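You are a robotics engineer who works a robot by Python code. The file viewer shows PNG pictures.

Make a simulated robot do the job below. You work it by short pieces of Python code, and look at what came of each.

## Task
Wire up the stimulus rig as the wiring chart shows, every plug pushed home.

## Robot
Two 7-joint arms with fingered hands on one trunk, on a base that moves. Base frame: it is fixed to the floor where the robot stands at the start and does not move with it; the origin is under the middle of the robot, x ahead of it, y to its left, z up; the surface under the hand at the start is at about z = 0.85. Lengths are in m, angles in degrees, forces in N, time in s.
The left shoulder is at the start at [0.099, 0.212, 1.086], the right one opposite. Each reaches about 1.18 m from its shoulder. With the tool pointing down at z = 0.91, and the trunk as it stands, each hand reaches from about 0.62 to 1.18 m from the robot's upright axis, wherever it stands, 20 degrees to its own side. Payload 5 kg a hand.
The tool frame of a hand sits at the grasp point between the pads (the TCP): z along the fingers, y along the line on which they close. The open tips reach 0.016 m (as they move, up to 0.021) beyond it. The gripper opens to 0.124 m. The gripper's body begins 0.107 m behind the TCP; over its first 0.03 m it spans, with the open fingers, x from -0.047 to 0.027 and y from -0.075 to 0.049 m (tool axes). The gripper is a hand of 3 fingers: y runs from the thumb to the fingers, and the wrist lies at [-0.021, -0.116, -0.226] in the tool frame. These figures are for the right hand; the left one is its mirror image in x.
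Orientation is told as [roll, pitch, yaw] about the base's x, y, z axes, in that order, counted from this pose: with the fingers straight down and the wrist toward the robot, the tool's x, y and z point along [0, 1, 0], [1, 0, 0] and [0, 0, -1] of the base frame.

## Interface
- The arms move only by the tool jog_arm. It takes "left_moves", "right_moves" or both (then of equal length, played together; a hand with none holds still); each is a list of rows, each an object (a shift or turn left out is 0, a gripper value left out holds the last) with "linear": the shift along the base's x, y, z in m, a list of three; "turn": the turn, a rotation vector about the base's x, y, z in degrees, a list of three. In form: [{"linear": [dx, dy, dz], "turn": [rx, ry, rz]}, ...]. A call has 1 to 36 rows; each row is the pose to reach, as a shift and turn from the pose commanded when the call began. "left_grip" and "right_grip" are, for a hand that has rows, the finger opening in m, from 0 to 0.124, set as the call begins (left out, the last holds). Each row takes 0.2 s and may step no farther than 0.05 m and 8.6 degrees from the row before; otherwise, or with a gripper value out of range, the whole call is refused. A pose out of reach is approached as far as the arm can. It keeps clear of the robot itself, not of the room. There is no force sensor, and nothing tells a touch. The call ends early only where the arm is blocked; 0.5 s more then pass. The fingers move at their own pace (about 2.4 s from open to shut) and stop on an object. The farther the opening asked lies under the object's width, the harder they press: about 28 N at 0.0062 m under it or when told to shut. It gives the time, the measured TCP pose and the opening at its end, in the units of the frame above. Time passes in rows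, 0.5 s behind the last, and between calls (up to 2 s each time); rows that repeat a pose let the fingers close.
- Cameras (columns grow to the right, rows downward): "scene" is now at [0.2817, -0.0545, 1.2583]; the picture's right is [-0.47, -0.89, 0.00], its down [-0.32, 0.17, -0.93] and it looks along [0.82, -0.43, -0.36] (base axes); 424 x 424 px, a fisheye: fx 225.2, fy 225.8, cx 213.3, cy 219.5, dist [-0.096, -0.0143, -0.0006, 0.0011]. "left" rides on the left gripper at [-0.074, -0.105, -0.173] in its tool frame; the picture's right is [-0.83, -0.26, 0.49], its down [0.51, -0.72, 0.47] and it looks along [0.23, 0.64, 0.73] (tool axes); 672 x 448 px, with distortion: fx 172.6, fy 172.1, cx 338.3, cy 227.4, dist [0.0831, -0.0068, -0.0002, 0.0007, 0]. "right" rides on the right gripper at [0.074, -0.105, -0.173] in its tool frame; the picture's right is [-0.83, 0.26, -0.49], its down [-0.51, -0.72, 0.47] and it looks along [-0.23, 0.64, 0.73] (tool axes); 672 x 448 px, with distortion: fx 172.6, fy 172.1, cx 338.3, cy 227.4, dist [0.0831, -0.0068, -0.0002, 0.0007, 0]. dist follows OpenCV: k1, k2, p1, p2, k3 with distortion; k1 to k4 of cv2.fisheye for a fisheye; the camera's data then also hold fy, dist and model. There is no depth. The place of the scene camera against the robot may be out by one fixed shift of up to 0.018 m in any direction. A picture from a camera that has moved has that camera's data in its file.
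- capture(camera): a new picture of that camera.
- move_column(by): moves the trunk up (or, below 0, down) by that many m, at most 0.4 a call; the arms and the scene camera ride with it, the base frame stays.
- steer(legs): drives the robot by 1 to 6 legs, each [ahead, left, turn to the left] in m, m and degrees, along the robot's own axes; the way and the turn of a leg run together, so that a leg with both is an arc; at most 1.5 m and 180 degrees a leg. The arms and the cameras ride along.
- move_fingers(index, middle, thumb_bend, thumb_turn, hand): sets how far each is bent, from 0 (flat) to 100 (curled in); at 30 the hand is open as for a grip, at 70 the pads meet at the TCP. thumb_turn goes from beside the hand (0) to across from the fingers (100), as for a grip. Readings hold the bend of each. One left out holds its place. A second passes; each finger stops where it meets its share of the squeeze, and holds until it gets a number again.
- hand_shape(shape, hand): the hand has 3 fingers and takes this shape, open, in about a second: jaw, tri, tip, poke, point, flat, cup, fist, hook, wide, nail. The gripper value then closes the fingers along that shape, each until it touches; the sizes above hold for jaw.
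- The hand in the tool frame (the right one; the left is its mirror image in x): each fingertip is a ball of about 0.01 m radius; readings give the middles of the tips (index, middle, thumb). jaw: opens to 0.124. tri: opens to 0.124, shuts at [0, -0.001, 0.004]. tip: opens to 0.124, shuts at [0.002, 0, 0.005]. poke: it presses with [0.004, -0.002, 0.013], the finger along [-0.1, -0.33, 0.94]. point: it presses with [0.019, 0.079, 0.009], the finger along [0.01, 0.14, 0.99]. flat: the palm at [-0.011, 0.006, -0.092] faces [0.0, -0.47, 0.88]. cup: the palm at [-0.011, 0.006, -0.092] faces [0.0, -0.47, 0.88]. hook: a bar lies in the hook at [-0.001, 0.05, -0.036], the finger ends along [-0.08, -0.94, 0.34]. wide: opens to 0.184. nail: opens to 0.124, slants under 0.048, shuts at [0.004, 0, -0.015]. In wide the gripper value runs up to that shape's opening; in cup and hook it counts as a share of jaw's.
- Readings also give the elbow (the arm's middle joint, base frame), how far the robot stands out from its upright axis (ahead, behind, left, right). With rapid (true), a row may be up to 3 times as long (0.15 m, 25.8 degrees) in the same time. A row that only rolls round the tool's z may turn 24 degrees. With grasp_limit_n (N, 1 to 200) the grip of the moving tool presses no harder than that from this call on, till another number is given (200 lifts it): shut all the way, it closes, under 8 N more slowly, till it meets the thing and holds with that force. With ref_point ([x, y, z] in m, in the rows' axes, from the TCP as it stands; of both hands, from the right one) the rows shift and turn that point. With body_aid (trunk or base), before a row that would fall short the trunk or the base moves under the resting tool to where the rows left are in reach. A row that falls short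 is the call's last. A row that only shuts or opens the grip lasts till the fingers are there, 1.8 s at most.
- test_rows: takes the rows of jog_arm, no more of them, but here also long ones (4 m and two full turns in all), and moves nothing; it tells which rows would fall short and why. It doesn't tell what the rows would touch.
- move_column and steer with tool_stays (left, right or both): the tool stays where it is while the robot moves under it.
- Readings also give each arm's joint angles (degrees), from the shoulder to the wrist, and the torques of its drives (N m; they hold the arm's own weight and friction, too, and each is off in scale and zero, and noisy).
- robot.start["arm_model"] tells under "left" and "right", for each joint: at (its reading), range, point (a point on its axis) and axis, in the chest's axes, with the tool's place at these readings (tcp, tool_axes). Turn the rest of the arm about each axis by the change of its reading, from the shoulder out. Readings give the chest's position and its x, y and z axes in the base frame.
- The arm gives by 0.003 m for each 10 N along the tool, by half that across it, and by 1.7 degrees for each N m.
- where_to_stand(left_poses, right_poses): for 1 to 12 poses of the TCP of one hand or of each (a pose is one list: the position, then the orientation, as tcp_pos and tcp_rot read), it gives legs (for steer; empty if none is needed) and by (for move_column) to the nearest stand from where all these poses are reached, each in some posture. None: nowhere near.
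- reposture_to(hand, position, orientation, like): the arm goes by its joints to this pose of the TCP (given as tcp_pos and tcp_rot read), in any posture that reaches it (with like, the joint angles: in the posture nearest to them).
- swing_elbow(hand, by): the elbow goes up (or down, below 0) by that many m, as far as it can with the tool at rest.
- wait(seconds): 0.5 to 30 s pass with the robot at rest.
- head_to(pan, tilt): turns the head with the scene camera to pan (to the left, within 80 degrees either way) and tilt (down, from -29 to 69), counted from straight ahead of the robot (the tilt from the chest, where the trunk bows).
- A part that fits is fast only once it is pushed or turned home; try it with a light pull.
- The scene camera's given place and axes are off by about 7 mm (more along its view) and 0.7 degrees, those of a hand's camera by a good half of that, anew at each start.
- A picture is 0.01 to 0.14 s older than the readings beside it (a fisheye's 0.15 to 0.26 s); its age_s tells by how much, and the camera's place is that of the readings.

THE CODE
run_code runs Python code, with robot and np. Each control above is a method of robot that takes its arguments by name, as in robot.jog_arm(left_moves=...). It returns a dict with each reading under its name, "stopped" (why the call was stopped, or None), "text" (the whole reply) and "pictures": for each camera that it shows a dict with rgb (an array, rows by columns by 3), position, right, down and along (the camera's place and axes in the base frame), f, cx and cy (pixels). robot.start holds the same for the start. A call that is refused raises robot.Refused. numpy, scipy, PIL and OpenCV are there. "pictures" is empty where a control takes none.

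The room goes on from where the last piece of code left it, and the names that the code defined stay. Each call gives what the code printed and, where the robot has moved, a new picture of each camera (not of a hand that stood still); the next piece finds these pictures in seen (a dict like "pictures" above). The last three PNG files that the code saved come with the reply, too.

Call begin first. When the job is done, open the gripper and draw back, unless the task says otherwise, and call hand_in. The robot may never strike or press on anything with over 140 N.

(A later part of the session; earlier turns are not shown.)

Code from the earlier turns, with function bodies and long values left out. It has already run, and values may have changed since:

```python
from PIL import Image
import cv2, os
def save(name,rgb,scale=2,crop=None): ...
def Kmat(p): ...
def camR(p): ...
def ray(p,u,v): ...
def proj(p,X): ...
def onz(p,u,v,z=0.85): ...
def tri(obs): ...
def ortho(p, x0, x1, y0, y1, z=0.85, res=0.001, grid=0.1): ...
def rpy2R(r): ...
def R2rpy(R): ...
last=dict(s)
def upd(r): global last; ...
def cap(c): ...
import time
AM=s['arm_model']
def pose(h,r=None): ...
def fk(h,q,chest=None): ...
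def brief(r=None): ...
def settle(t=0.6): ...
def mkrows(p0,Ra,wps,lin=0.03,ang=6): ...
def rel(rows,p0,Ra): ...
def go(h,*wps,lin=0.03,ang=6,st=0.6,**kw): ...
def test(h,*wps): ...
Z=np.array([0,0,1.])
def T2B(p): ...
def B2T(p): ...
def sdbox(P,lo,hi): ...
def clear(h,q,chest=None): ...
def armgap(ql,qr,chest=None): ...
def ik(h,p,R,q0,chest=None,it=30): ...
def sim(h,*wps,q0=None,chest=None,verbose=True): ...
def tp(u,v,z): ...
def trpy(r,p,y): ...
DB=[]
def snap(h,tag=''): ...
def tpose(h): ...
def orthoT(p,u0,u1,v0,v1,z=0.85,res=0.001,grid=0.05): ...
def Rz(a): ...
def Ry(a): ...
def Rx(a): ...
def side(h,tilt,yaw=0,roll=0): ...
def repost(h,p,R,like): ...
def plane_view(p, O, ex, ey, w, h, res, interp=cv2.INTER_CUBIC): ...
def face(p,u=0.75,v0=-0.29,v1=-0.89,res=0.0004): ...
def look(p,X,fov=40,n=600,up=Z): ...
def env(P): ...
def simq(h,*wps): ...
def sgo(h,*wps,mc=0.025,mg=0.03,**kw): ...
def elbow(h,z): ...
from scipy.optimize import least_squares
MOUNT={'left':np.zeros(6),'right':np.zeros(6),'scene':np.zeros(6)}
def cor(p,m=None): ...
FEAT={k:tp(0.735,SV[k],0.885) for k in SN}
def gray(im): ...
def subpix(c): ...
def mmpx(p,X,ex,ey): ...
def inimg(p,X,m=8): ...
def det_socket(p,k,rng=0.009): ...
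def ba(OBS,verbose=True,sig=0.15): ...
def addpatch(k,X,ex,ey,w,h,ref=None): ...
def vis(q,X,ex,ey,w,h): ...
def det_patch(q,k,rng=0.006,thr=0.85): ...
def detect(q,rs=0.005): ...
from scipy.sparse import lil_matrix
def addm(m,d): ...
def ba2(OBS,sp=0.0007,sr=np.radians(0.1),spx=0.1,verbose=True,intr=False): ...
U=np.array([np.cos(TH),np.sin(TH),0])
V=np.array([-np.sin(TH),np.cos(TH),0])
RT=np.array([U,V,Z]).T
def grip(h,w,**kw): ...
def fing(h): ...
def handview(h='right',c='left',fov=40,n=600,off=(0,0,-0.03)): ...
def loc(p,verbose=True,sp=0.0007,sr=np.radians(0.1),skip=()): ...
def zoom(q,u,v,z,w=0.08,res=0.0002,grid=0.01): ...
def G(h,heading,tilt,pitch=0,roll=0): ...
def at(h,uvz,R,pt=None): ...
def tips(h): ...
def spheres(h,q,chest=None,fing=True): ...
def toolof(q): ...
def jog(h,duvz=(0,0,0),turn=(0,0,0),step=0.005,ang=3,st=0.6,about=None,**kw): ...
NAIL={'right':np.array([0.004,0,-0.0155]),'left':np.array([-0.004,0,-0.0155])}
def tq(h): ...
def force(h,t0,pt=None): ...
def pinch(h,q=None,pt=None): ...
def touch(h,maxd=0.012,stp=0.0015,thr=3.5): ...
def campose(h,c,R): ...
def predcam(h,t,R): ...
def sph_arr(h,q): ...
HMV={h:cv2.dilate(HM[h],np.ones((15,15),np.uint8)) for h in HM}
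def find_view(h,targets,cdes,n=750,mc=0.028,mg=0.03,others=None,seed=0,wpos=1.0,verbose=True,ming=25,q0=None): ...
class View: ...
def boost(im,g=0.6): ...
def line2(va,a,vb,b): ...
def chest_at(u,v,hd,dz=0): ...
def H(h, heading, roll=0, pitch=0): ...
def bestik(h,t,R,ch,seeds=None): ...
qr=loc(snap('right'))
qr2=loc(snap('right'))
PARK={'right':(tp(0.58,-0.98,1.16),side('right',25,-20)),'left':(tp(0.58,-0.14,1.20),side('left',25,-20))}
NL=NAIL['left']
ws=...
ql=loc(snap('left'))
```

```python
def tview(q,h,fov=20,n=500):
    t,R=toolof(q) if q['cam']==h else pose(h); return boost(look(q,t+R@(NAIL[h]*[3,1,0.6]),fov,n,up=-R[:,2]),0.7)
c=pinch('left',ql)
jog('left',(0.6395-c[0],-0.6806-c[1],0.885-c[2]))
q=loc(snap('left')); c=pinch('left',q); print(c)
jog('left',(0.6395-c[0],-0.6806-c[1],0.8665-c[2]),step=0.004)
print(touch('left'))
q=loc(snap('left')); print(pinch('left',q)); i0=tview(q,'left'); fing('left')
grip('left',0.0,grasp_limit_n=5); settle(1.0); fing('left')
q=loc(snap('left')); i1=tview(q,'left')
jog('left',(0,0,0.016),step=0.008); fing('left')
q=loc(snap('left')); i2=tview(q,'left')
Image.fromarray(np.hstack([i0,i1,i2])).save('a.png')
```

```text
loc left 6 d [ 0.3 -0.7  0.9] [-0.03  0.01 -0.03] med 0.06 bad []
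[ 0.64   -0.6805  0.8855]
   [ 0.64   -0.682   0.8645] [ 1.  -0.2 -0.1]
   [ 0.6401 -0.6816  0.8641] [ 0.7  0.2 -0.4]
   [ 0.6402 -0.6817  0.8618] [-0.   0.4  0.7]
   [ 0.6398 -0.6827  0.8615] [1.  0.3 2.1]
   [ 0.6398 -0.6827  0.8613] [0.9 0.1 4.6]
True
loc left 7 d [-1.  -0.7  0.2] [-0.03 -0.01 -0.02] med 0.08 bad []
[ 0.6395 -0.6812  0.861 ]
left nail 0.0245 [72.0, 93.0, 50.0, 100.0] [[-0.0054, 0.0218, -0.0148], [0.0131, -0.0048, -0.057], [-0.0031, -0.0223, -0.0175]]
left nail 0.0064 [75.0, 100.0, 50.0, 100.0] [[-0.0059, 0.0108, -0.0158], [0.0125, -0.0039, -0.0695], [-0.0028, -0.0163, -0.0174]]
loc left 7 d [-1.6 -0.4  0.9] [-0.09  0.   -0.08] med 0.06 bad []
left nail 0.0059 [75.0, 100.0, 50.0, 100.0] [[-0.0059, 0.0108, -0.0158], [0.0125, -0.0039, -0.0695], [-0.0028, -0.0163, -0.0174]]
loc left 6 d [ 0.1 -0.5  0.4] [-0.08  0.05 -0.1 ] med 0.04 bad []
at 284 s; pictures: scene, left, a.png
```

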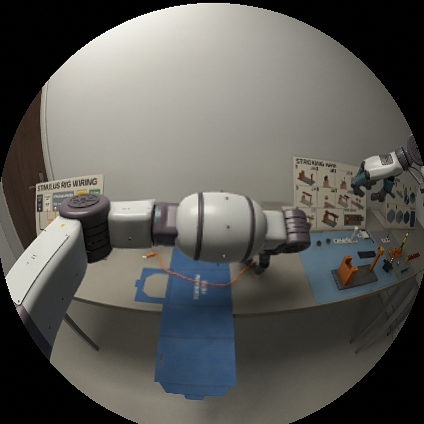

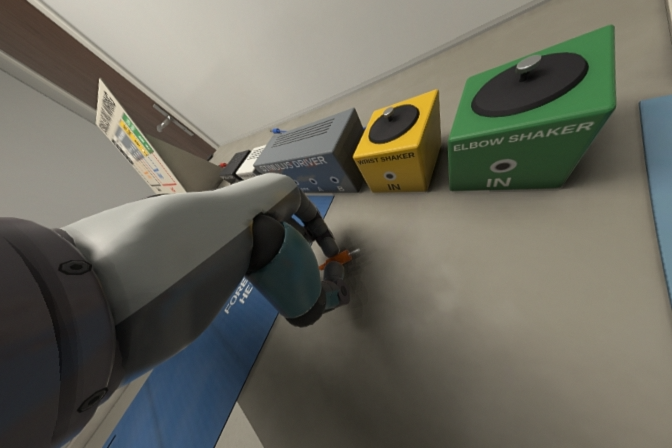

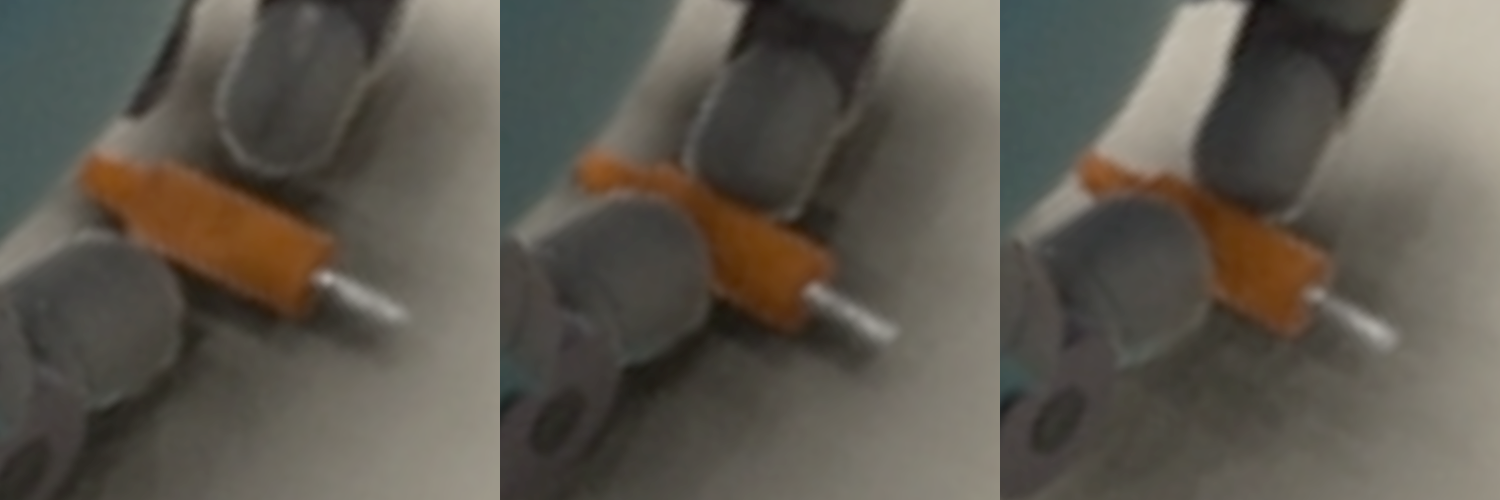

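```python
ims=[]
for f_ in(9,14):
    grip('left',0.0,grasp_limit_n=f_); settle(1.0); fing('left'); ims.append(tview(cor(snap('left')),'left'))
settle(4); ims.append(tview(cor(snap('left')),'left')); fing('left')
Image.fromarray(np.hstack(ims)).save('a.png')
```

```text
left nail 0.0041 [75.0, 100.0, 50.0, 100.0] [[-0.0062, 0.0106, -0.0143], [0.0132, -0.0027, -0.0712], [-0.0035, -0.0151, -0.0168]]
left nail 0.003 [75.0, 100.0, 50.0, 100.0] [[-0.0064, 0.0101, -0.0143], [0.0132, -0.0027, -0.0712], [-0.0028, -0.0134, -0.0171]]
left nail 0.0029 [75.0, 100.0, 50.0, 100.0] [[-0.0064, 0.0101, -0.0143], [0.0132, -0.0027, -0.0712], [-0.0029, -0.0136, -0.016]]
at 292 s; pictures: scene, left, a.png
```

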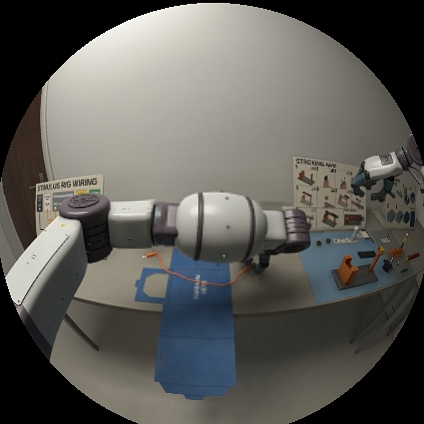

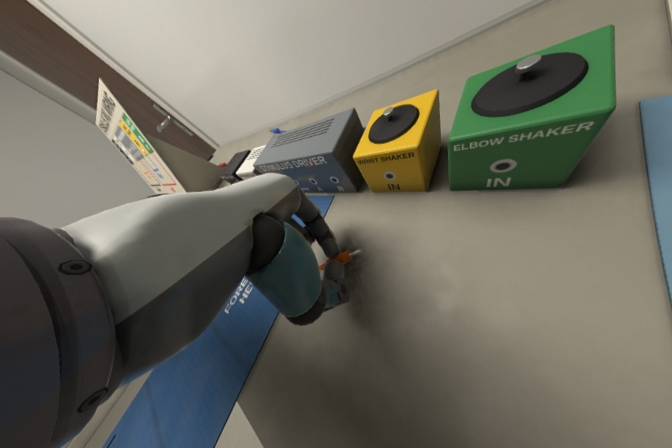

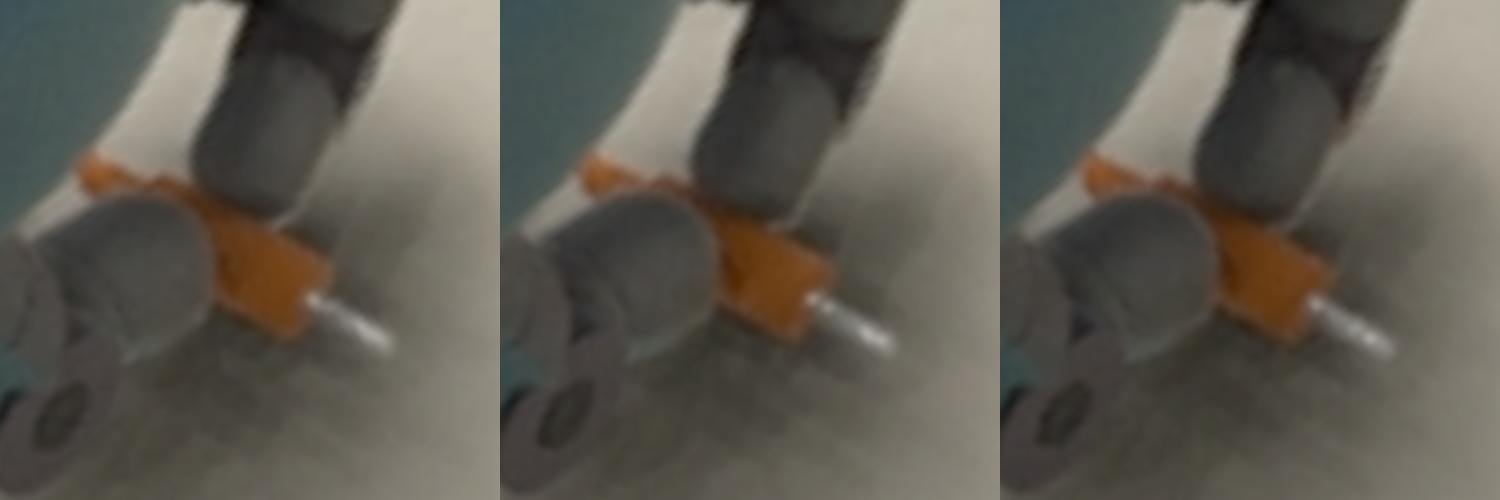

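```python
ws=[at('left',[0.63,-0.66,0.895],H('left',-30,5),NL),at('left',[0.65,-0.56,0.895],H('left',0,10),NL),at('left',[0.688,-0.504,0.889],H('left',0,10),NL)]
sim('left',*ws)
sgo('left',*ws,mc=0.01,lin=0.012,ang=3); fing('left')
ql=loc(snap('left')); print(pinch('left',ql))
Image.fromarray(np.hstack([tview(ql,'left',20,600),look(ql,FEAT['TRIG']-U*0.03,40,600,up=U)])).save('a.png')
```

```text
sim err 0.0000 clear (0.043, 'knuckle', 'table') gap (0.144, 'fore', 'knuckle') q [ 107.    9.  -90.   91.   58. -113.  138.] elbow [ 0.4  -0.37  1.14]
 sim err 0.0000 clear (0.05, 'knuckle', 'table') gap (0.162, 'fore', 'knuckle') q [ 107.   17.  -88.   89.   70. -114.  159.] elbow [ 0.4  -0.3   1.14]
 sim err 0.0000 clear (0.04, 'knuckle', 'boxes') gap (0.265, 'fore', 'knuckle') q [ 107.   21.  -89.   86.   68. -111.  152.] elbow [ 0.4  -0.27  1.15]
  resid left [-0.0008  0.0008 -0.0019] [ 0.  -0.   0.2]
left [ 0.6849 -0.5074  0.8756] [ 0.  10.  89.8] q [117.3, 20.3, -103.0, 86.0, 79.0, -101.4, 155.1] elz 1.2142 (0.039, 'knuckle', 'boxes')
left nail 0.003 [75.0, 100.0, 50.0, 100.0] [[-0.0066, 0.0102, -0.0141], [0.0132, -0.0027, -0.0712], [-0.0043, -0.0125, -0.0163]]
loc: only 0
[ 0.6859 -0.5031  0.8897]
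at 298 s; pictures: scene, left, a.png
```

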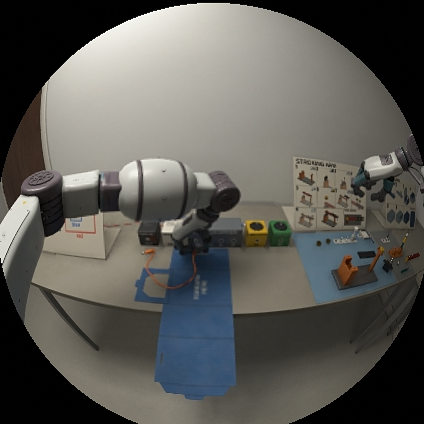

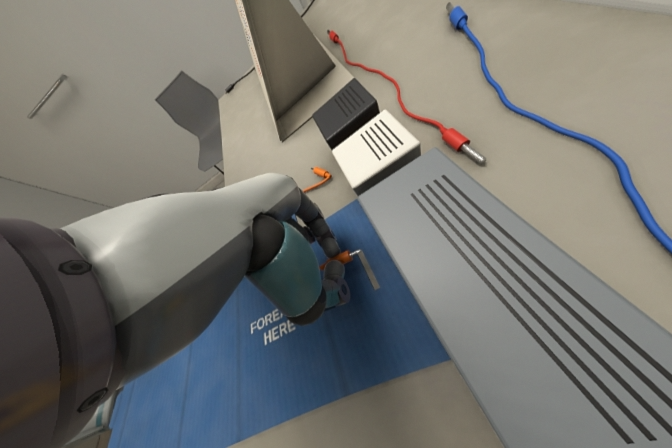

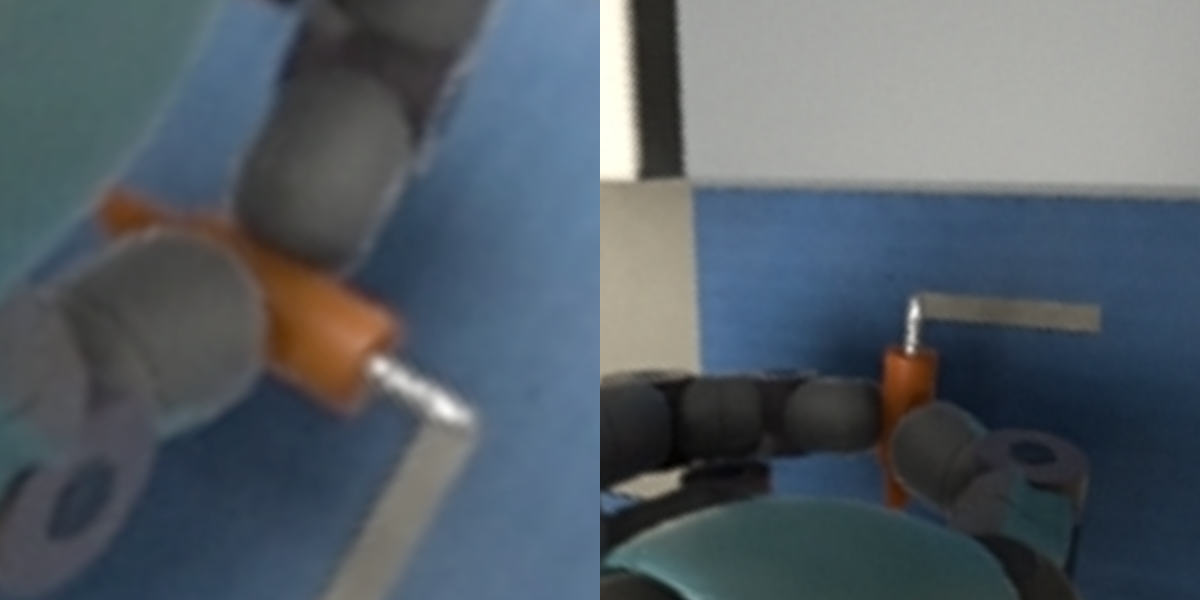

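```python
S=FEAT['TRIG']
q_in,_=ik('left',*at('left',[0.73,-0.504,0.889],H('left',0,10),NL),last['left_joint angles'])
cands=[]
for sd in range(3):
    w=find_view('right',[S,S-U*0.05,S+V*0.04-Z*0.02],[0.69,-0.66,0.91],seed=sd,others=[last['left_joint angles'],q_in],q0=[80,45,-58,100,30,-30,-45]); cands.append(w)
    print(simq('right',(w[0]+T2B([-0.05,-0.12,0.06]),w[1]),w))
```

```text
view [  0.655  -0.683   0.937  61.452 -36.865  33.349] cost 0.274 clear 0.026 gap 0.005 q [ 76.  35. -52.  95.  30. -23. -36.] uv [[275.0, 113.0], [257.0, 26.0], [262.0, 89.0]]
(array([ 64.5643,  23.7   , -32.2004,  94.7405,  41.2859, -32.393 , -64.0826]), np.float64(3.392348694418838e-05), (0.01, 'fore', 'stuff'), (-0.005, 'cam', 'palm'))
view [  0.752  -0.679   0.97   26.457 -22.882  35.047] cost 0.133 clear 0.025 gap 0.030 q [ 91.  25. -61.  62. 117. -34. -87.] uv [[170.0, 129.0], [49.0, 21.0], [171.0, 131.0]]
(array([ 79.4766,  13.905 , -29.0327,  61.6276,  85.7755, -50.1508, -82.0716]), np.float64(1.5857090311516716e-05), (-0.006, 'fore', 'stuff'), (0.049, 'cam', 'knuckle'))
view [  0.692  -0.702   0.936  65.499 -17.576  24.138] cost 0.249 clear 0.027 gap 0.013 q [ 93.  38. -76.  88.  59.  -9. -56.] uv [[295.0, 110.0], [291.0, 24.0], [285.0, 96.0]]
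(array([ 68.9122,  23.5807, -33.8458,  87.6506,  64.6912, -34.534 , -90.7688]), np.float64(4.7606334503643756e-05), (-0.0, 'fore', 'stuff'), (0.002, 'cam', 'palm'))
at 298 s; pictures: none, as the robot has not moved
```

```python
from scipy.optimize import minimize
def env(P):
    T=B2T(P); d={}
    d['table']=sdbox(T,[0.47,-2.0,0.82],[1.06,0.30,0.852])
    d['sheet']=sdbox(T,[0.19,-0.62,0.845],[0.5,-0.42,0.853])
    d['wall']=1.04-T[:,0]
    d['boxes']=np.minimum(sdbox(T,[0.7476,-0.842,0.85],[0.82,-0.30,0.916]),sdbox(T,[0.7476,-0.662,0.85],[0.82,-0.478,0.927]))
    d['knobs']=np.minimum(sdbox(T,[0.775,-0.728,0.85],[0.795,-0.708,0.932]),sdbox(T,[0.775,-0.818,0.85],[0.795,-0.798,0.932]))
    def board(a,b,vc,hw):
        a=np.array(a);b=np.array(b);q=T[:,[0,2]]-a;t=np.clip(q@(b-a)/((b-a)@(b-a)),0,1)
        return np.hypot(np.linalg.norm(q-t[:,None]*(b-a),axis=1),np.maximum(np.abs(T[:,1]-vc)-hw,0))
    d['chart']=np.minimum(board([0.671,0.85],[0.825,1.118],0.043,0.216),board([0.86,0.85],[0.79,1.06],0.043,0.216))
    d['card']=board([0.825,0.85],[0.975,1.12],-1.2,0.31)
    d['stuff']=sdbox(T,[0.52,-1.6,0.85],[0.62,-0.97,0.95])
    return d
def find_view(h,targets,cdes,mc=0.028,mg=0.03,others=None,ming=22,seeds=None,wz=1.0,umin=None,verbose=True):
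    o='left' if h=='right' else 'right'
    OS=[sph_arr(o,q) for q in (others or [last[o+'_joint angles']])]
    OP=np.vstack([a for a,b in OS]);OR=np.concatenate([b for a,b in OS])
    rg=np.array(AM[h]['range']); targets=np.array(targets); DT=cv2.distanceTransform(HMV[h],cv2.DIST_L2,3)
    def ev(q,full=False):
        t,R,_,_=fk(h,q); pc=predcam(h,t,R); c_=(targets-pc['position'])@camR(pc)
        ax=np.degrees(np.arctan2(c_[:,0],c_[:,2])); ay=np.degrees(np.arctan2(c_[:,1],c_[:,2]))
        uv=proj(pc,targets); uvc=np.clip(uv,-200,900)
        out=np.maximum(0,ming-np.min([uvc[:,0],672-uvc[:,0],uvc[:,1],448-uvc[:,1]],0))*0.002+0.01*np.maximum(0,np.abs(ax)-58)+0.01*np.maximum(0,np.abs(ay)-50)
        hid=np.array([cv2.getRectSubPix(DT,(1,1),(float(np.clip(a,0,671)),float(np.clip(b,0,447))))[0,0] for a,b in uv])*0.003
        P,r=sph_arr(h,q); dd=np.min([d-r for d in env(P).values()],0); gg=(np.linalg.norm(P[:,None]-OP[None],axis=2)-r[:,None]-OR[None]).min(1)
        cp=B2T(pc['position'])
        res=np.r_[(cp-cdes)*[1,1,wz],out*5,hid*5,15*np.maximum(0,mc-dd),15*np.maximum(0,mg-gg),0.02*max(0,20+q[5]),0.02*np.maximum(0,8-np.minimum(q-rg[:,0],rg[:,1]-q)),0.02*max(0,q[1]-72),0.02*max(0,10-q[1]),0.0002*(q-[85,45,-60,100,40,-45,-40]),10*max(0,(umin or 0)-cp[0])]
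        return (t,R,cp,dd.min(),gg.min(),uv) if full else res
    out=[]
    for q0 in seeds or([80,50,-58,100,30,-30,-45],[95,45,-75,90,70,-35,-60],[75,30,-50,100,0,-60,-20]):
        so=least_squares(ev,np.array(q0,float),x_scale=10,max_nfev=40,diff_step=1e-4); out.append((so.cost,tuple(so.x)))
    c,q=min(out); q=np.array(q); t,R,cp,cl,g,uv=ev(q,True)
    if verbose: print('view cam',cp.round(3),'cost %.4f clear %.3f gap %.3f'%(c,cl,g),'q',q.round(),'elz %.2f'%fk(h,q)[2][3][2],'uv',uv.round().tolist(),'tcp',B2T(t).round(3),R2rpy(RT.T@R).round())
    return t,R,q
t0=time.time()
w=find_view('right',[S,S-U*0.045],[0.70,-0.66,0.91],others=[last['left_joint angles'],q_in],umin=0.67); print(time.time()-t0)
```

```text
view cam [ 0.672 -0.751  0.938] cost 0.0051 clear 0.027 gap 0.029 q [ 86.  43. -66.  95.  28. -20. -41.] elz 1.04 uv [[337.0, 85.0], [349.0, 22.0]] tcp [ 0.859 -0.653  0.964] [-74.   1.  87.]
1.3943397998809814
at 298 s; pictures: none, as the robot has not moved
```

```python
via=(w[0]+T2B([-0.09,-0.14,0.08]),w[1])
sim('right',via,w[:2])
sgo('right',via); 
qv,_=ik('right',*via,w[2]); print(fk('right',qv)[2][3][2]); elbow('right',fk('right',qv)[2][3][2])
sgo('right',w[:2],mc=0.022,mg=0.022,lin=0.02)
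qr=loc(snap('right')); ql=cor(snap('left'))
va=View(qr,S-U*0.025,20,700); vb=View(ql,S-U*0.035,24,700,up=U)
Image.fromarray(boost(np.hstack([va.im,vb.im]),0.75)).save('a.png')
```

```text
sim err 0.0001 clear (0.057, 'fore', 'stuff') gap (0.098, 'fore', 'palm') q [ 59.  48. -24. 111.  60. -37. -81.] elbow [ 0.01 -1.13  0.96]
 sim err 0.0000 clear (0.014, 'fore', 'stuff') gap (0.029, 'cam', 'palm') q [ 65.  28. -33.  95.  45. -35. -82.] elbow [ 0.11 -1.01  0.91]
right [ 0.7692 -0.7946  1.0447] [-74.2   0.7  87.4] q [58.9, 47.5, -23.7, 110.9, 59.9, -37.2, -81.3] elz 0.9631 (0.057, 'fore', 'stuff')
1.135435941123542
right [ 0.857  -0.6537  0.964 ] [-74.3   0.7  87.5] q [83.3, 41.8, -63.1, 95.6, 30.5, -21.0, -45.4] elz 1.028 (0.023, 'fore', 'stuff')
loc right 7 d [-0.  -0.6  2.2] [-0.06  0.02 -0.09] med 0.09 bad []
at 307 s; pictures: scene, right, a.png
```

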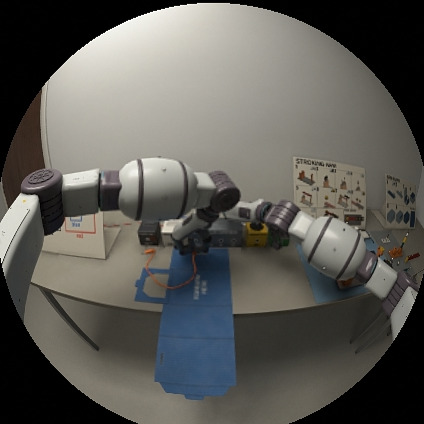

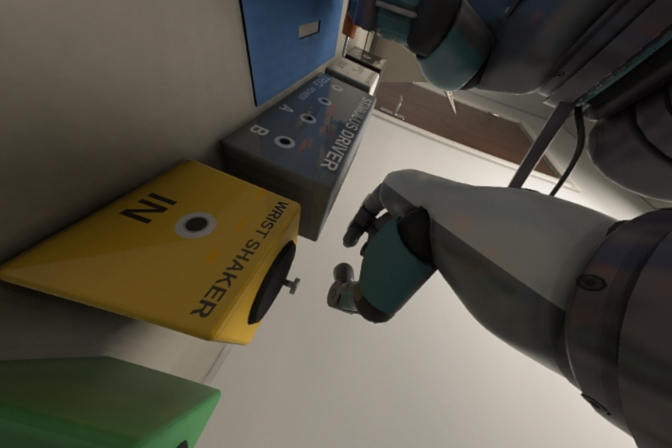

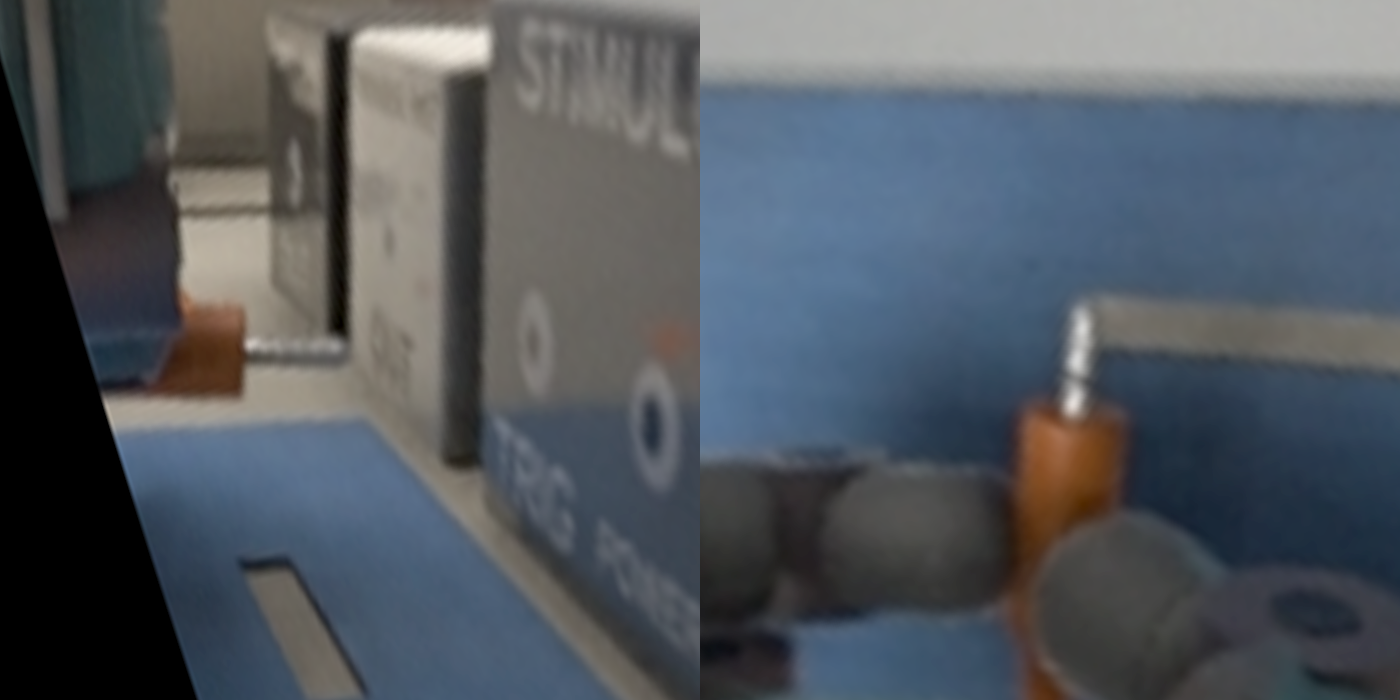

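```python
iL=len(DB)-1; print(iL,DB[iL]['cam'])
ims=[orthoT(q,0.73,0.85,-0.86,-0.28,z=0.925,res=0.0004,grid=0.02) for q in (ql,loc(DB[26]),loc(DB[16]),loc(DB[iL-5] if DB[iL-5]['cam']=='left' else DB[iL-6]))]
Image.fromarray(np.vstack(ims)).save('a.png')
```

```text
63 left
loc left 10 d [-0.  -0.1 -0.4] [ 0.06  0.04 -0.02] med 0.05 bad []
loc right 8 d [-0.   0.1 -0. ] [ 0.04  0.01 -0.08] med 0.03 bad []
loc left 6 d [ 0.1 -0.5  0.4] [-0.08  0.04 -0.13] med 0.04 bad []
at 307 s; pictures: a.png
```

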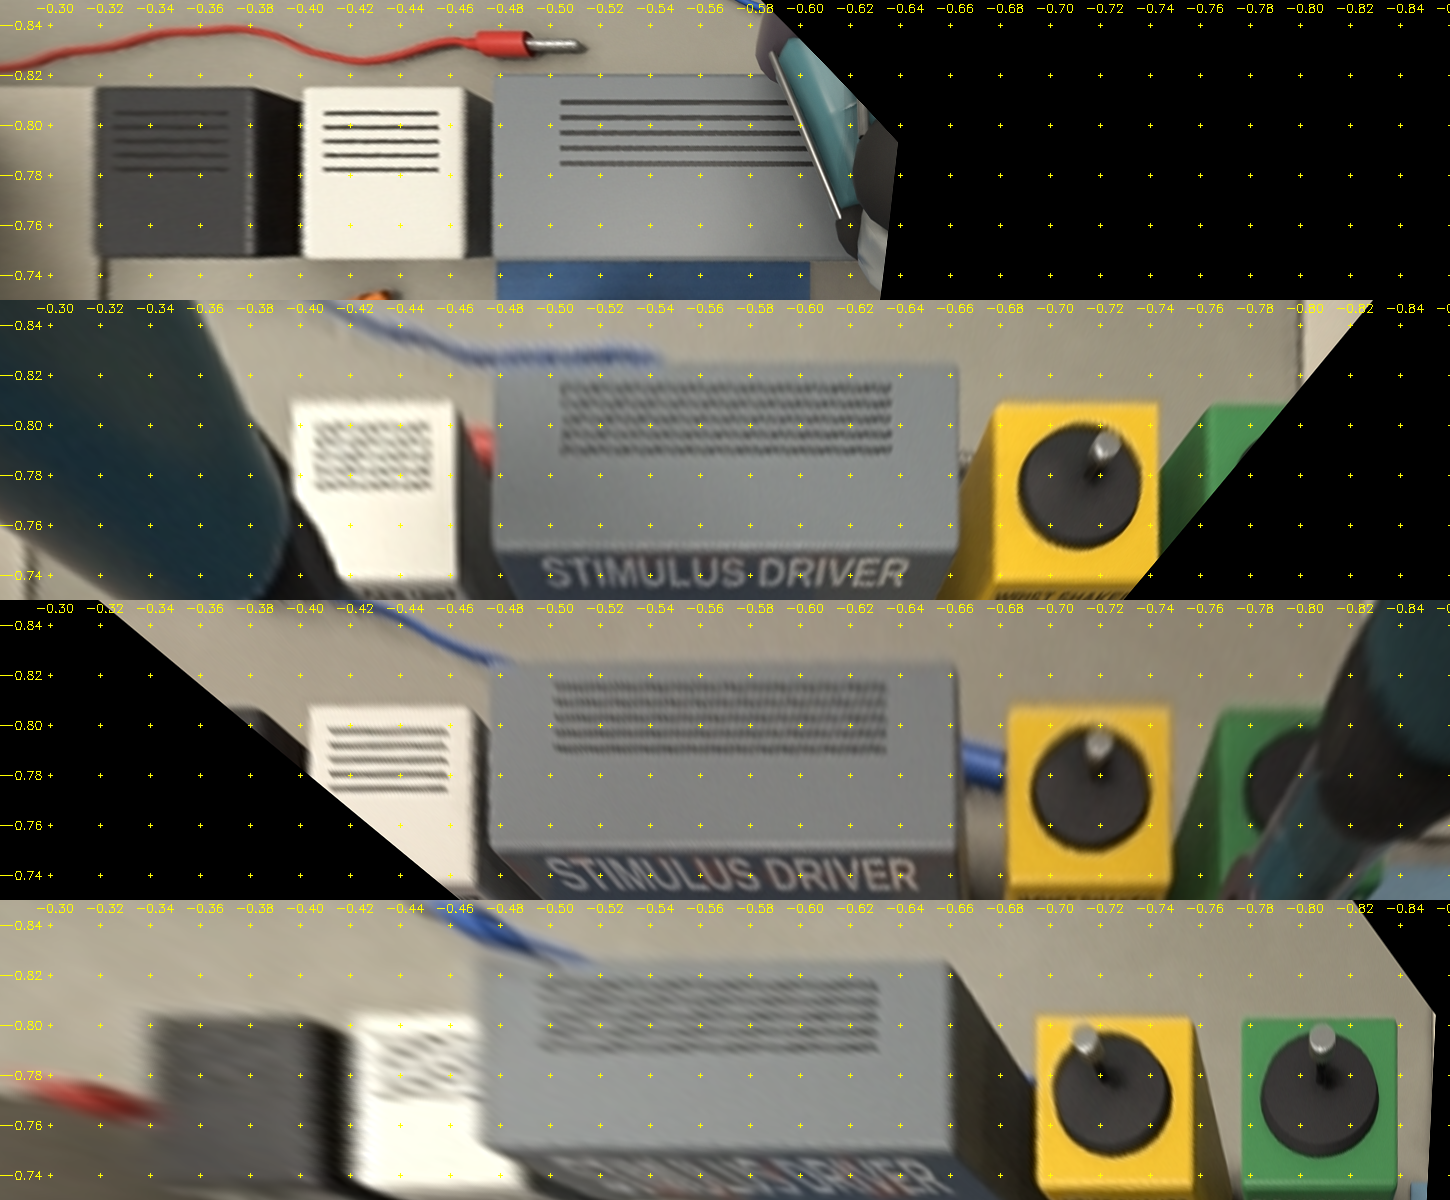

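```python
addpatch('tuvent',tp(0.7945,-0.4224,0.916),-V,-U,0.056,0.034,ref=iL)
addpatch('puvent',tp(0.7945,-0.3326,0.916),-V,-U,0.056,0.034,ref=iL)
addpatch('ventL',tp(0.798,-0.510,0.928),-V,-U,0.036,0.036,ref=iL)
addpatch('ventR',tp(0.7995,-0.630,0.928),-V,-U,0.036,0.036,ref=26)
addpatch('shR',tp(0.642,-0.618,0.852),-V,-U,0.03,0.04) if False else None
def ba3(OBS,sp=0.00055,sr=np.radians(0.07),spx=0.1,fix=()):
    names=sorted(set(o[1] for o in OBS)); views=sorted(set(o[0] for o in OBS)); nf=len(names)*3
    x0=np.r_[MOUNT['left'],MOUNT['right'],np.concatenate([FEAT[k] for k in names]),np.zeros(6*len(views))]
    by={i:[o for o in OBS if o[0]==i] for i in views}; S_=np.tile([sp]*3+[sr]*3,len(views))
    def f(x):
        F=dict(zip(names,x[12:12+nf].reshape(-1,3))); D=x[12+nf:].reshape(-1,6); out=[]
        for j,i in enumerate(views):
            p=cor(DB[i],addm(x[:6] if DB[i]['cam']=='left' else x[6:12],D[j]))
            out.append((proj(p,[F[o[1]] for o in by[i]])-[o[2] for o in by[i]]).ravel()/spx)
        return np.concatenate(out+[x[12+nf:]/S_,(x[12:12+nf]-x0[12:12+nf])/0.004])
    m=2*len(OBS)+6*len(views)+nf; sp_=lil_matrix((m,len(x0))); r_=0; order=[]
    for j,i in enumerate(views):
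        for o in by[i]:
            k=names.index(o[1]); sp_[r_:r_+2,(0 if DB[i]['cam']=='left' else 6):(6 if DB[i]['cam']=='left' else 12)]=1; sp_[r_:r_+2,12+3*k:15+3*k]=1; sp_[r_:r_+2,12+nf+6*j:18+nf+6*j]=1; r_+=2; order.append(o)
    for j in range(6*len(views)): sp_[r_+j,12+nf+j]=1
    for j in range(nf): sp_[r_+6*len(views)+j,12+j]=1
    from scipy.optimize._numdiff import approx_derivative,group_columns
    grp=group_columns(sp_)
    sol=least_squares(f,x0,jac=lambda x:approx_derivative(f,x,method='2-point',abs_step=1e-7,sparsity=(sp_,grp)).toarray(),loss='soft_l1',f_scale=2.0,x_scale=0.001,max_nfev=20)
    x=sol.x; sd=np.sqrt(np.diag(np.linalg.inv(sol.jac.T@sol.jac))); r=np.linalg.norm(f(x)[:2*len(OBS)].reshape(-1,2),axis=1)*spx
    MOUNT['left']=x[:6];MOUNT['right']=x[6:12]; FEAT.update(dict(zip(names,x[12:12+nf].reshape(-1,3))))
    for h,o in(('left',0),('right',6)): print(h,(x[o:o+3]*1000).round(2),np.degrees(x[o+3:o+6]).round(2),'sd',(sd[o:o+3]*1000).round(2))
    for k in names:
        rr=[a for a,o in zip(r,order) if o[1]==k]; print(k,B2T(FEAT[k]).round(4),len(rr),'med %.2f max %.2f'%(np.median(rr),max(rr)))
t0=time.time(); seenp=[];OBS=[]
for i,p in enumerate(DB):
    if p['cam']=='scene' or any(np.linalg.norm(p['position']-a)<0.004 for a in seenp): continue
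    seenp.append(p['position']); d=detect(cor(p))
    if len(d)>=2: OBS+=[(i,k,uv) for k,uv in d]
print(len(OBS),time.time()-t0); ba3(OBS); print(time.time()-t0)
ql=loc(DB[iL]); qr=loc(DB[iL-1])
```

```text
334 3.9742202758789062
left [ 0.68 -0.04  5.04] [0.2  0.08 0.03] sd [0.29 0.21 0.27]
right [-2.94  2.18  2.16] [-0.54  0.42 -0.32] sd [0.26 0.22 0.26]
A [ 0.7477 -0.5927  0.8818] 25 med 0.04 max 0.17
B [ 0.7477 -0.6366  0.8818] 24 med 0.04 max 0.09
EL [ 0.7478 -0.8089  0.8816] 8 med 0.05 max 0.09
POWER [ 0.7477 -0.5487  0.8818] 20 med 0.04 max 0.18
PU [ 0.7476 -0.3329  0.8821] 5 med 0.03 max 0.12
TRIG [ 0.7477 -0.5047  0.8818] 18 med 0.05 max 0.14
TU [ 0.7476 -0.4229  0.8817] 10 med 0.06 max 0.16
WR [ 0.7478 -0.7187  0.8817] 23 med 0.07 max 0.18
driv [ 0.7479 -0.6163  0.9168] 25 med 0.05 max 0.14
elin [ 0.748  -0.8088  0.8638] 12 med 0.04 max 0.08
flap [ 0.5709 -0.337   0.8494] 9 med 0.05 max 0.19
flap2 [ 0.5105 -0.344   0.8519] 6 med 0.15 max 0.27
flap3 [ 0.6311 -0.3414  0.8505] 10 med 0.16 max 0.38
puout [ 0.7478 -0.3334  0.8622] 6 med 0.04 max 0.16
puvent [ 0.7966 -0.333   0.9158] 1 med 0.00 max 0.00
slot [ 0.7133 -0.5206  0.8504] 4 med 0.11 max 0.25
stim [ 0.7479 -0.5259  0.9168] 16 med 0.06 max 0.15
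tuout [ 0.7479 -0.4232  0.8624] 11 med 0.05 max 0.14
tuvent [ 0.7966 -0.4228  0.9159] 9 med 0.07 max 0.36
txt1 [ 0.5957 -0.528   0.852 ] 17 med 0.06 max 0.19
txt2 [ 0.5408 -0.5286  0.8521] 15 med 0.06 max 0.18
ventL [ 0.8001 -0.5103  0.9279] 13 med 0.16 max 0.52
ventR [ 0.7999 -0.631   0.9278] 21 med 0.09 max 0.29
wrin [ 0.748  -0.7188  0.8626] 26 med 0.11 max 0.44
8.577602863311768
loc left 3 d [ 1.3 -0.4 -0.5] [0.02 0.06 0.  ] med 0.01 bad []
loc right 7 d [-0.2 -0.6  2. ] [-0.04  0.02 -0.09] med 0.09 bad []
at 307 s; pictures: none, as the robot has not moved
```

```python
def plugfit(va,a,vb,b,k,qa=None,qb=None):
    P=[]
    for pa,pb in zip(a,b):
        oa=va.obs(*pa);ob=vb.obs(*pb)
        X,e=tri([(qa or oa[0],*oa[1:]),(qb or ob[0],*ob[1:])]); P.append(X); print('  rel socket mm',(B2T(X-FEAT[k])*1000).round(1),e)
    d=B2T(P[0]-P[1]); print('len %.1f heading %.1f pitch %.1f'%(np.linalg.norm(d)*1000,np.degrees(np.arctan2(d[1],d[0])),np.degrees(np.arcsin(d[2]/np.linalg.norm(d)))))
    return P
P=plugfit(va,[(348,349),(243,351)],vb,[(382,303),(374,414)],'TRIG',qr,ql)
t,R=toolof(ql); print([(p-t)@R for p in P],pinch('left',ql))
```

```text
rel socket mm [-26.4  -4.6   1.2] [array([ 0.2, -0.4]), array([ 0.3, -0. ])]
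  rel socket mm [-39.8  -3.7   1.4] [array([ 0.2, -0.4]), array([ 0.3, -0. ])]
len 13.4 heading -3.7 pitch -0.8
[array([-0.0379, -0.0042, -0.008 ]), array([-0.0245, -0.0034, -0.0084])] [ 0.6874 -0.5038  0.8897]
at 307 s; pictures: none, as the robot has not moved
```

```python
PL={'tip':(P[0]-t)@R,'base':(P[1]-t)@R}
def plugnow(h,q=None):
    t,R=toolof(q) if q is not None else pose(h); return t+R@PL['tip'],t+R@PL['base']
def mark(v,pts,col=(0,255,0)):
    im=boost(v.im,0.75).copy()
    for p in v.px(np.array(pts)): cv2.drawMarker(im,(int(round(p[0])),int(round(p[1]))),col,cv2.MARKER_CROSS,9,1)
    return im
def check(h,k,fov=12,off=0.012):
    global qh,qo,va,vb
    o='left' if h=='right' else 'right'
    qh=loc(snap(h)); qo=loc(snap(o)); a,b=plugnow(h,qh); S=FEAT[k]
    print('own cam: tip',(B2T(a-S)*1000).round(1),'base',(B2T(b-S)*1000).round(1),'| reading: tip',(B2T(plugnow(h)[0]-S)*1000).round(1))
    va=View(qo,S-U*off,fov,700); vb=View(qh,S-U*(off+0.012),22,700,up=U)
    ia=mark(va,[a,b]); ib=mark(vb,[a,b])
    for v,im in((va,ia),(vb,ib)):
        for p in v.px(np.array([S-U*x for x in(0,0.005,0.01,0.015,0.02,0.03,0.04)])): cv2.circle(im,(int(round(p[0])),int(round(p[1]))),2,(255,0,255),-1)
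    Image.fromarray(np.hstack([ia,ib])).save('a.png')
jog('left',(0.0,0.0046,-0.0012),turn=(0,0.0,3.4),about=plugnow('left')[0])
jog('left',(0.021,0,0),step=0.004,st=1.0)
check('left','TRIG')
```

```text
loc left 3 d [-1.3 -1.1  0.2] [ 0.12 -0.    0.06] med 0.05 bad []
loc right 5 d [-0.3 -0.4  1.9] [ 0.02  0.07 -0.04] med 0.10 bad []
own cam: tip [-5.4  0.2 -0. ] base [-18.8   0.2   0.2] | reading: tip [-3.8  0.3  0.2]
at 310 s; pictures: scene, left, a.png
```

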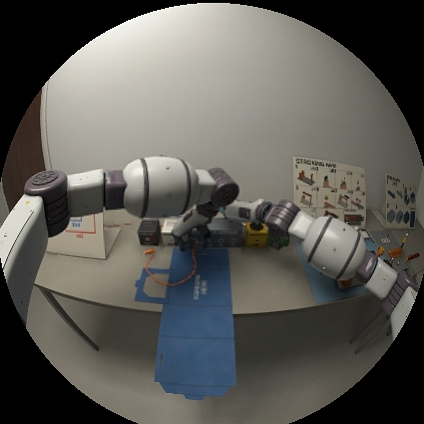

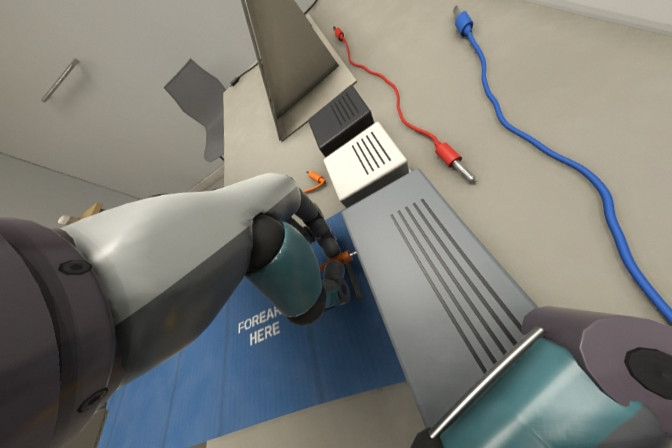

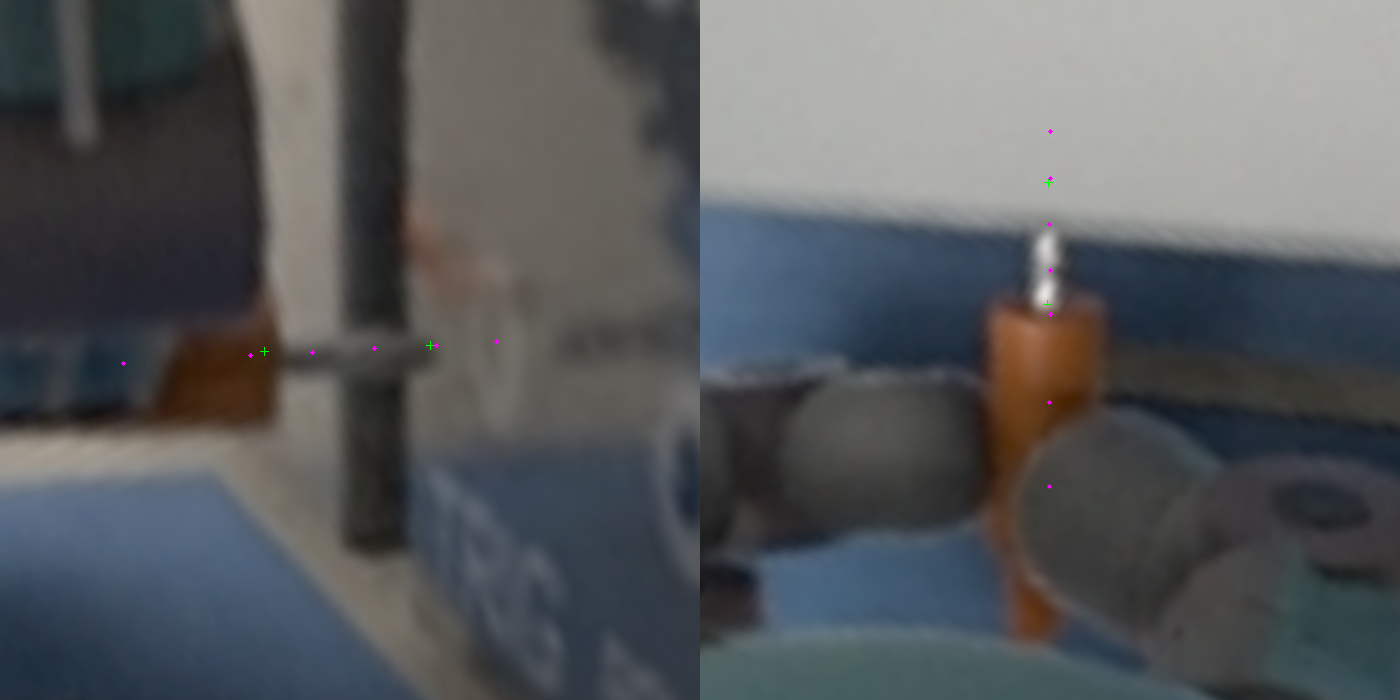

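```python
def push(h,k,steps,fmax=8,t0=None,d=(1,0,0)):
    t0=tq(h) if t0 is None else t0
    for x in steps:
        jog(h,np.array(d)*x,step=0.002,st=0.5); F=force(h,t0); print('  base',(B2T(plugnow(h)[1]-FEAT[k])*1000).round(1),'F',F.round(1),'w',last[h+'_grip_width'])
        if np.linalg.norm(F)>fmax: break
    return t0
T0=push('left','TRIG',[0.003,0.002,0.002,0.002,0.002],fmax=7)
check('left','TRIG')
```

```text
base [-15.6  -1.1   0.3] F [-0.5  0.5 -0.1] w 0.003
  base [-13.3  -0.   -1. ] F [0.1 0.2 0.1] w 0.003
  base [-11.8   0.1   0.5] F [-0.   0.8  0.5] w 0.003
  base [-10.    0.4  -1.4] F [-1.7  0.5  1.2] w 0.0028
  base [-8.4 -0.9 -1.6] F [-2.9  0.8  0.4] w 0.0028
loc left 4 d [-1.3  0.2  0.2] [ 0.11  0.08 -0.03] med 0.07 bad []
loc right 6 d [-0.2 -0.4  1.9] [-0.01  0.05 -0.06] med 0.11 bad []
own cam: tip [ 3.5  0.2 -0.8] base [-9.9  0.2 -0.7] | reading: tip [ 5.  -0.9 -1.9]
at 316 s; pictures: scene, left, a.png
```

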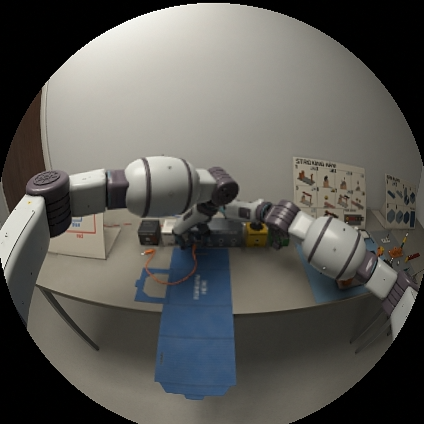

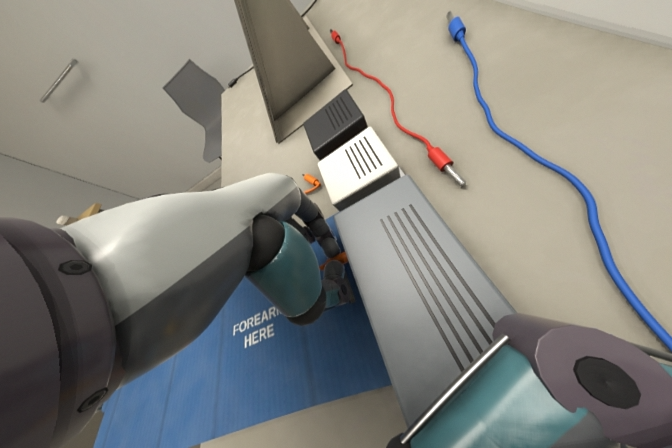

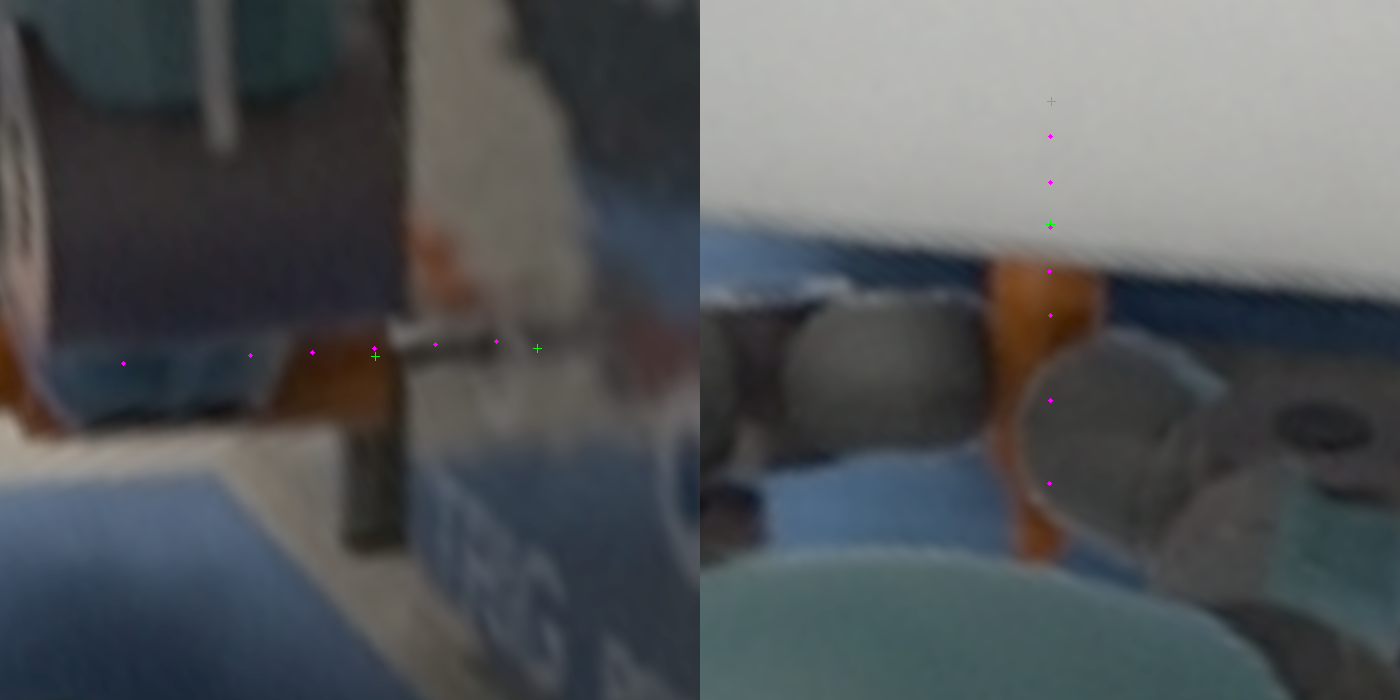

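```python
jog('left',(0,0,0.0007))
push('left','TRIG',[0.002]*5,fmax=11,t0=T0)
check('left','TRIG')
```

```text
base [-5.6 -0.1  2. ] F [-3.   0.7 -0.3] w 0.0028
  base [-3.9  1.3  0.4] F [-5.4  1.3 -0.7] w 0.0028
  base [-3.5 -2.2  1. ] F [-6.8  0.5  0.4] w 0.0028
  base [-2.2 -0.9  1.4] F [-8.4  1.  -0.5] w 0.0028
  base [-0.4 -0.8  0.9] F [-9.1  0.9 -0.1] w 0.0025
loc left 4 d [0. 0. 0.] [0.15 0.13 0.01] med 0.04 bad []
loc right 6 d [-0.1  0.9 -0.1] [ 0.03  0.   -0.1 ] med 0.09 bad []
own cam: tip [12.3 -0.2  1.3] base [-1.1 -0.1  1.5] | reading: tip [13.  -0.8  0.7]
at 322 s; pictures: scene, left, a.png
```

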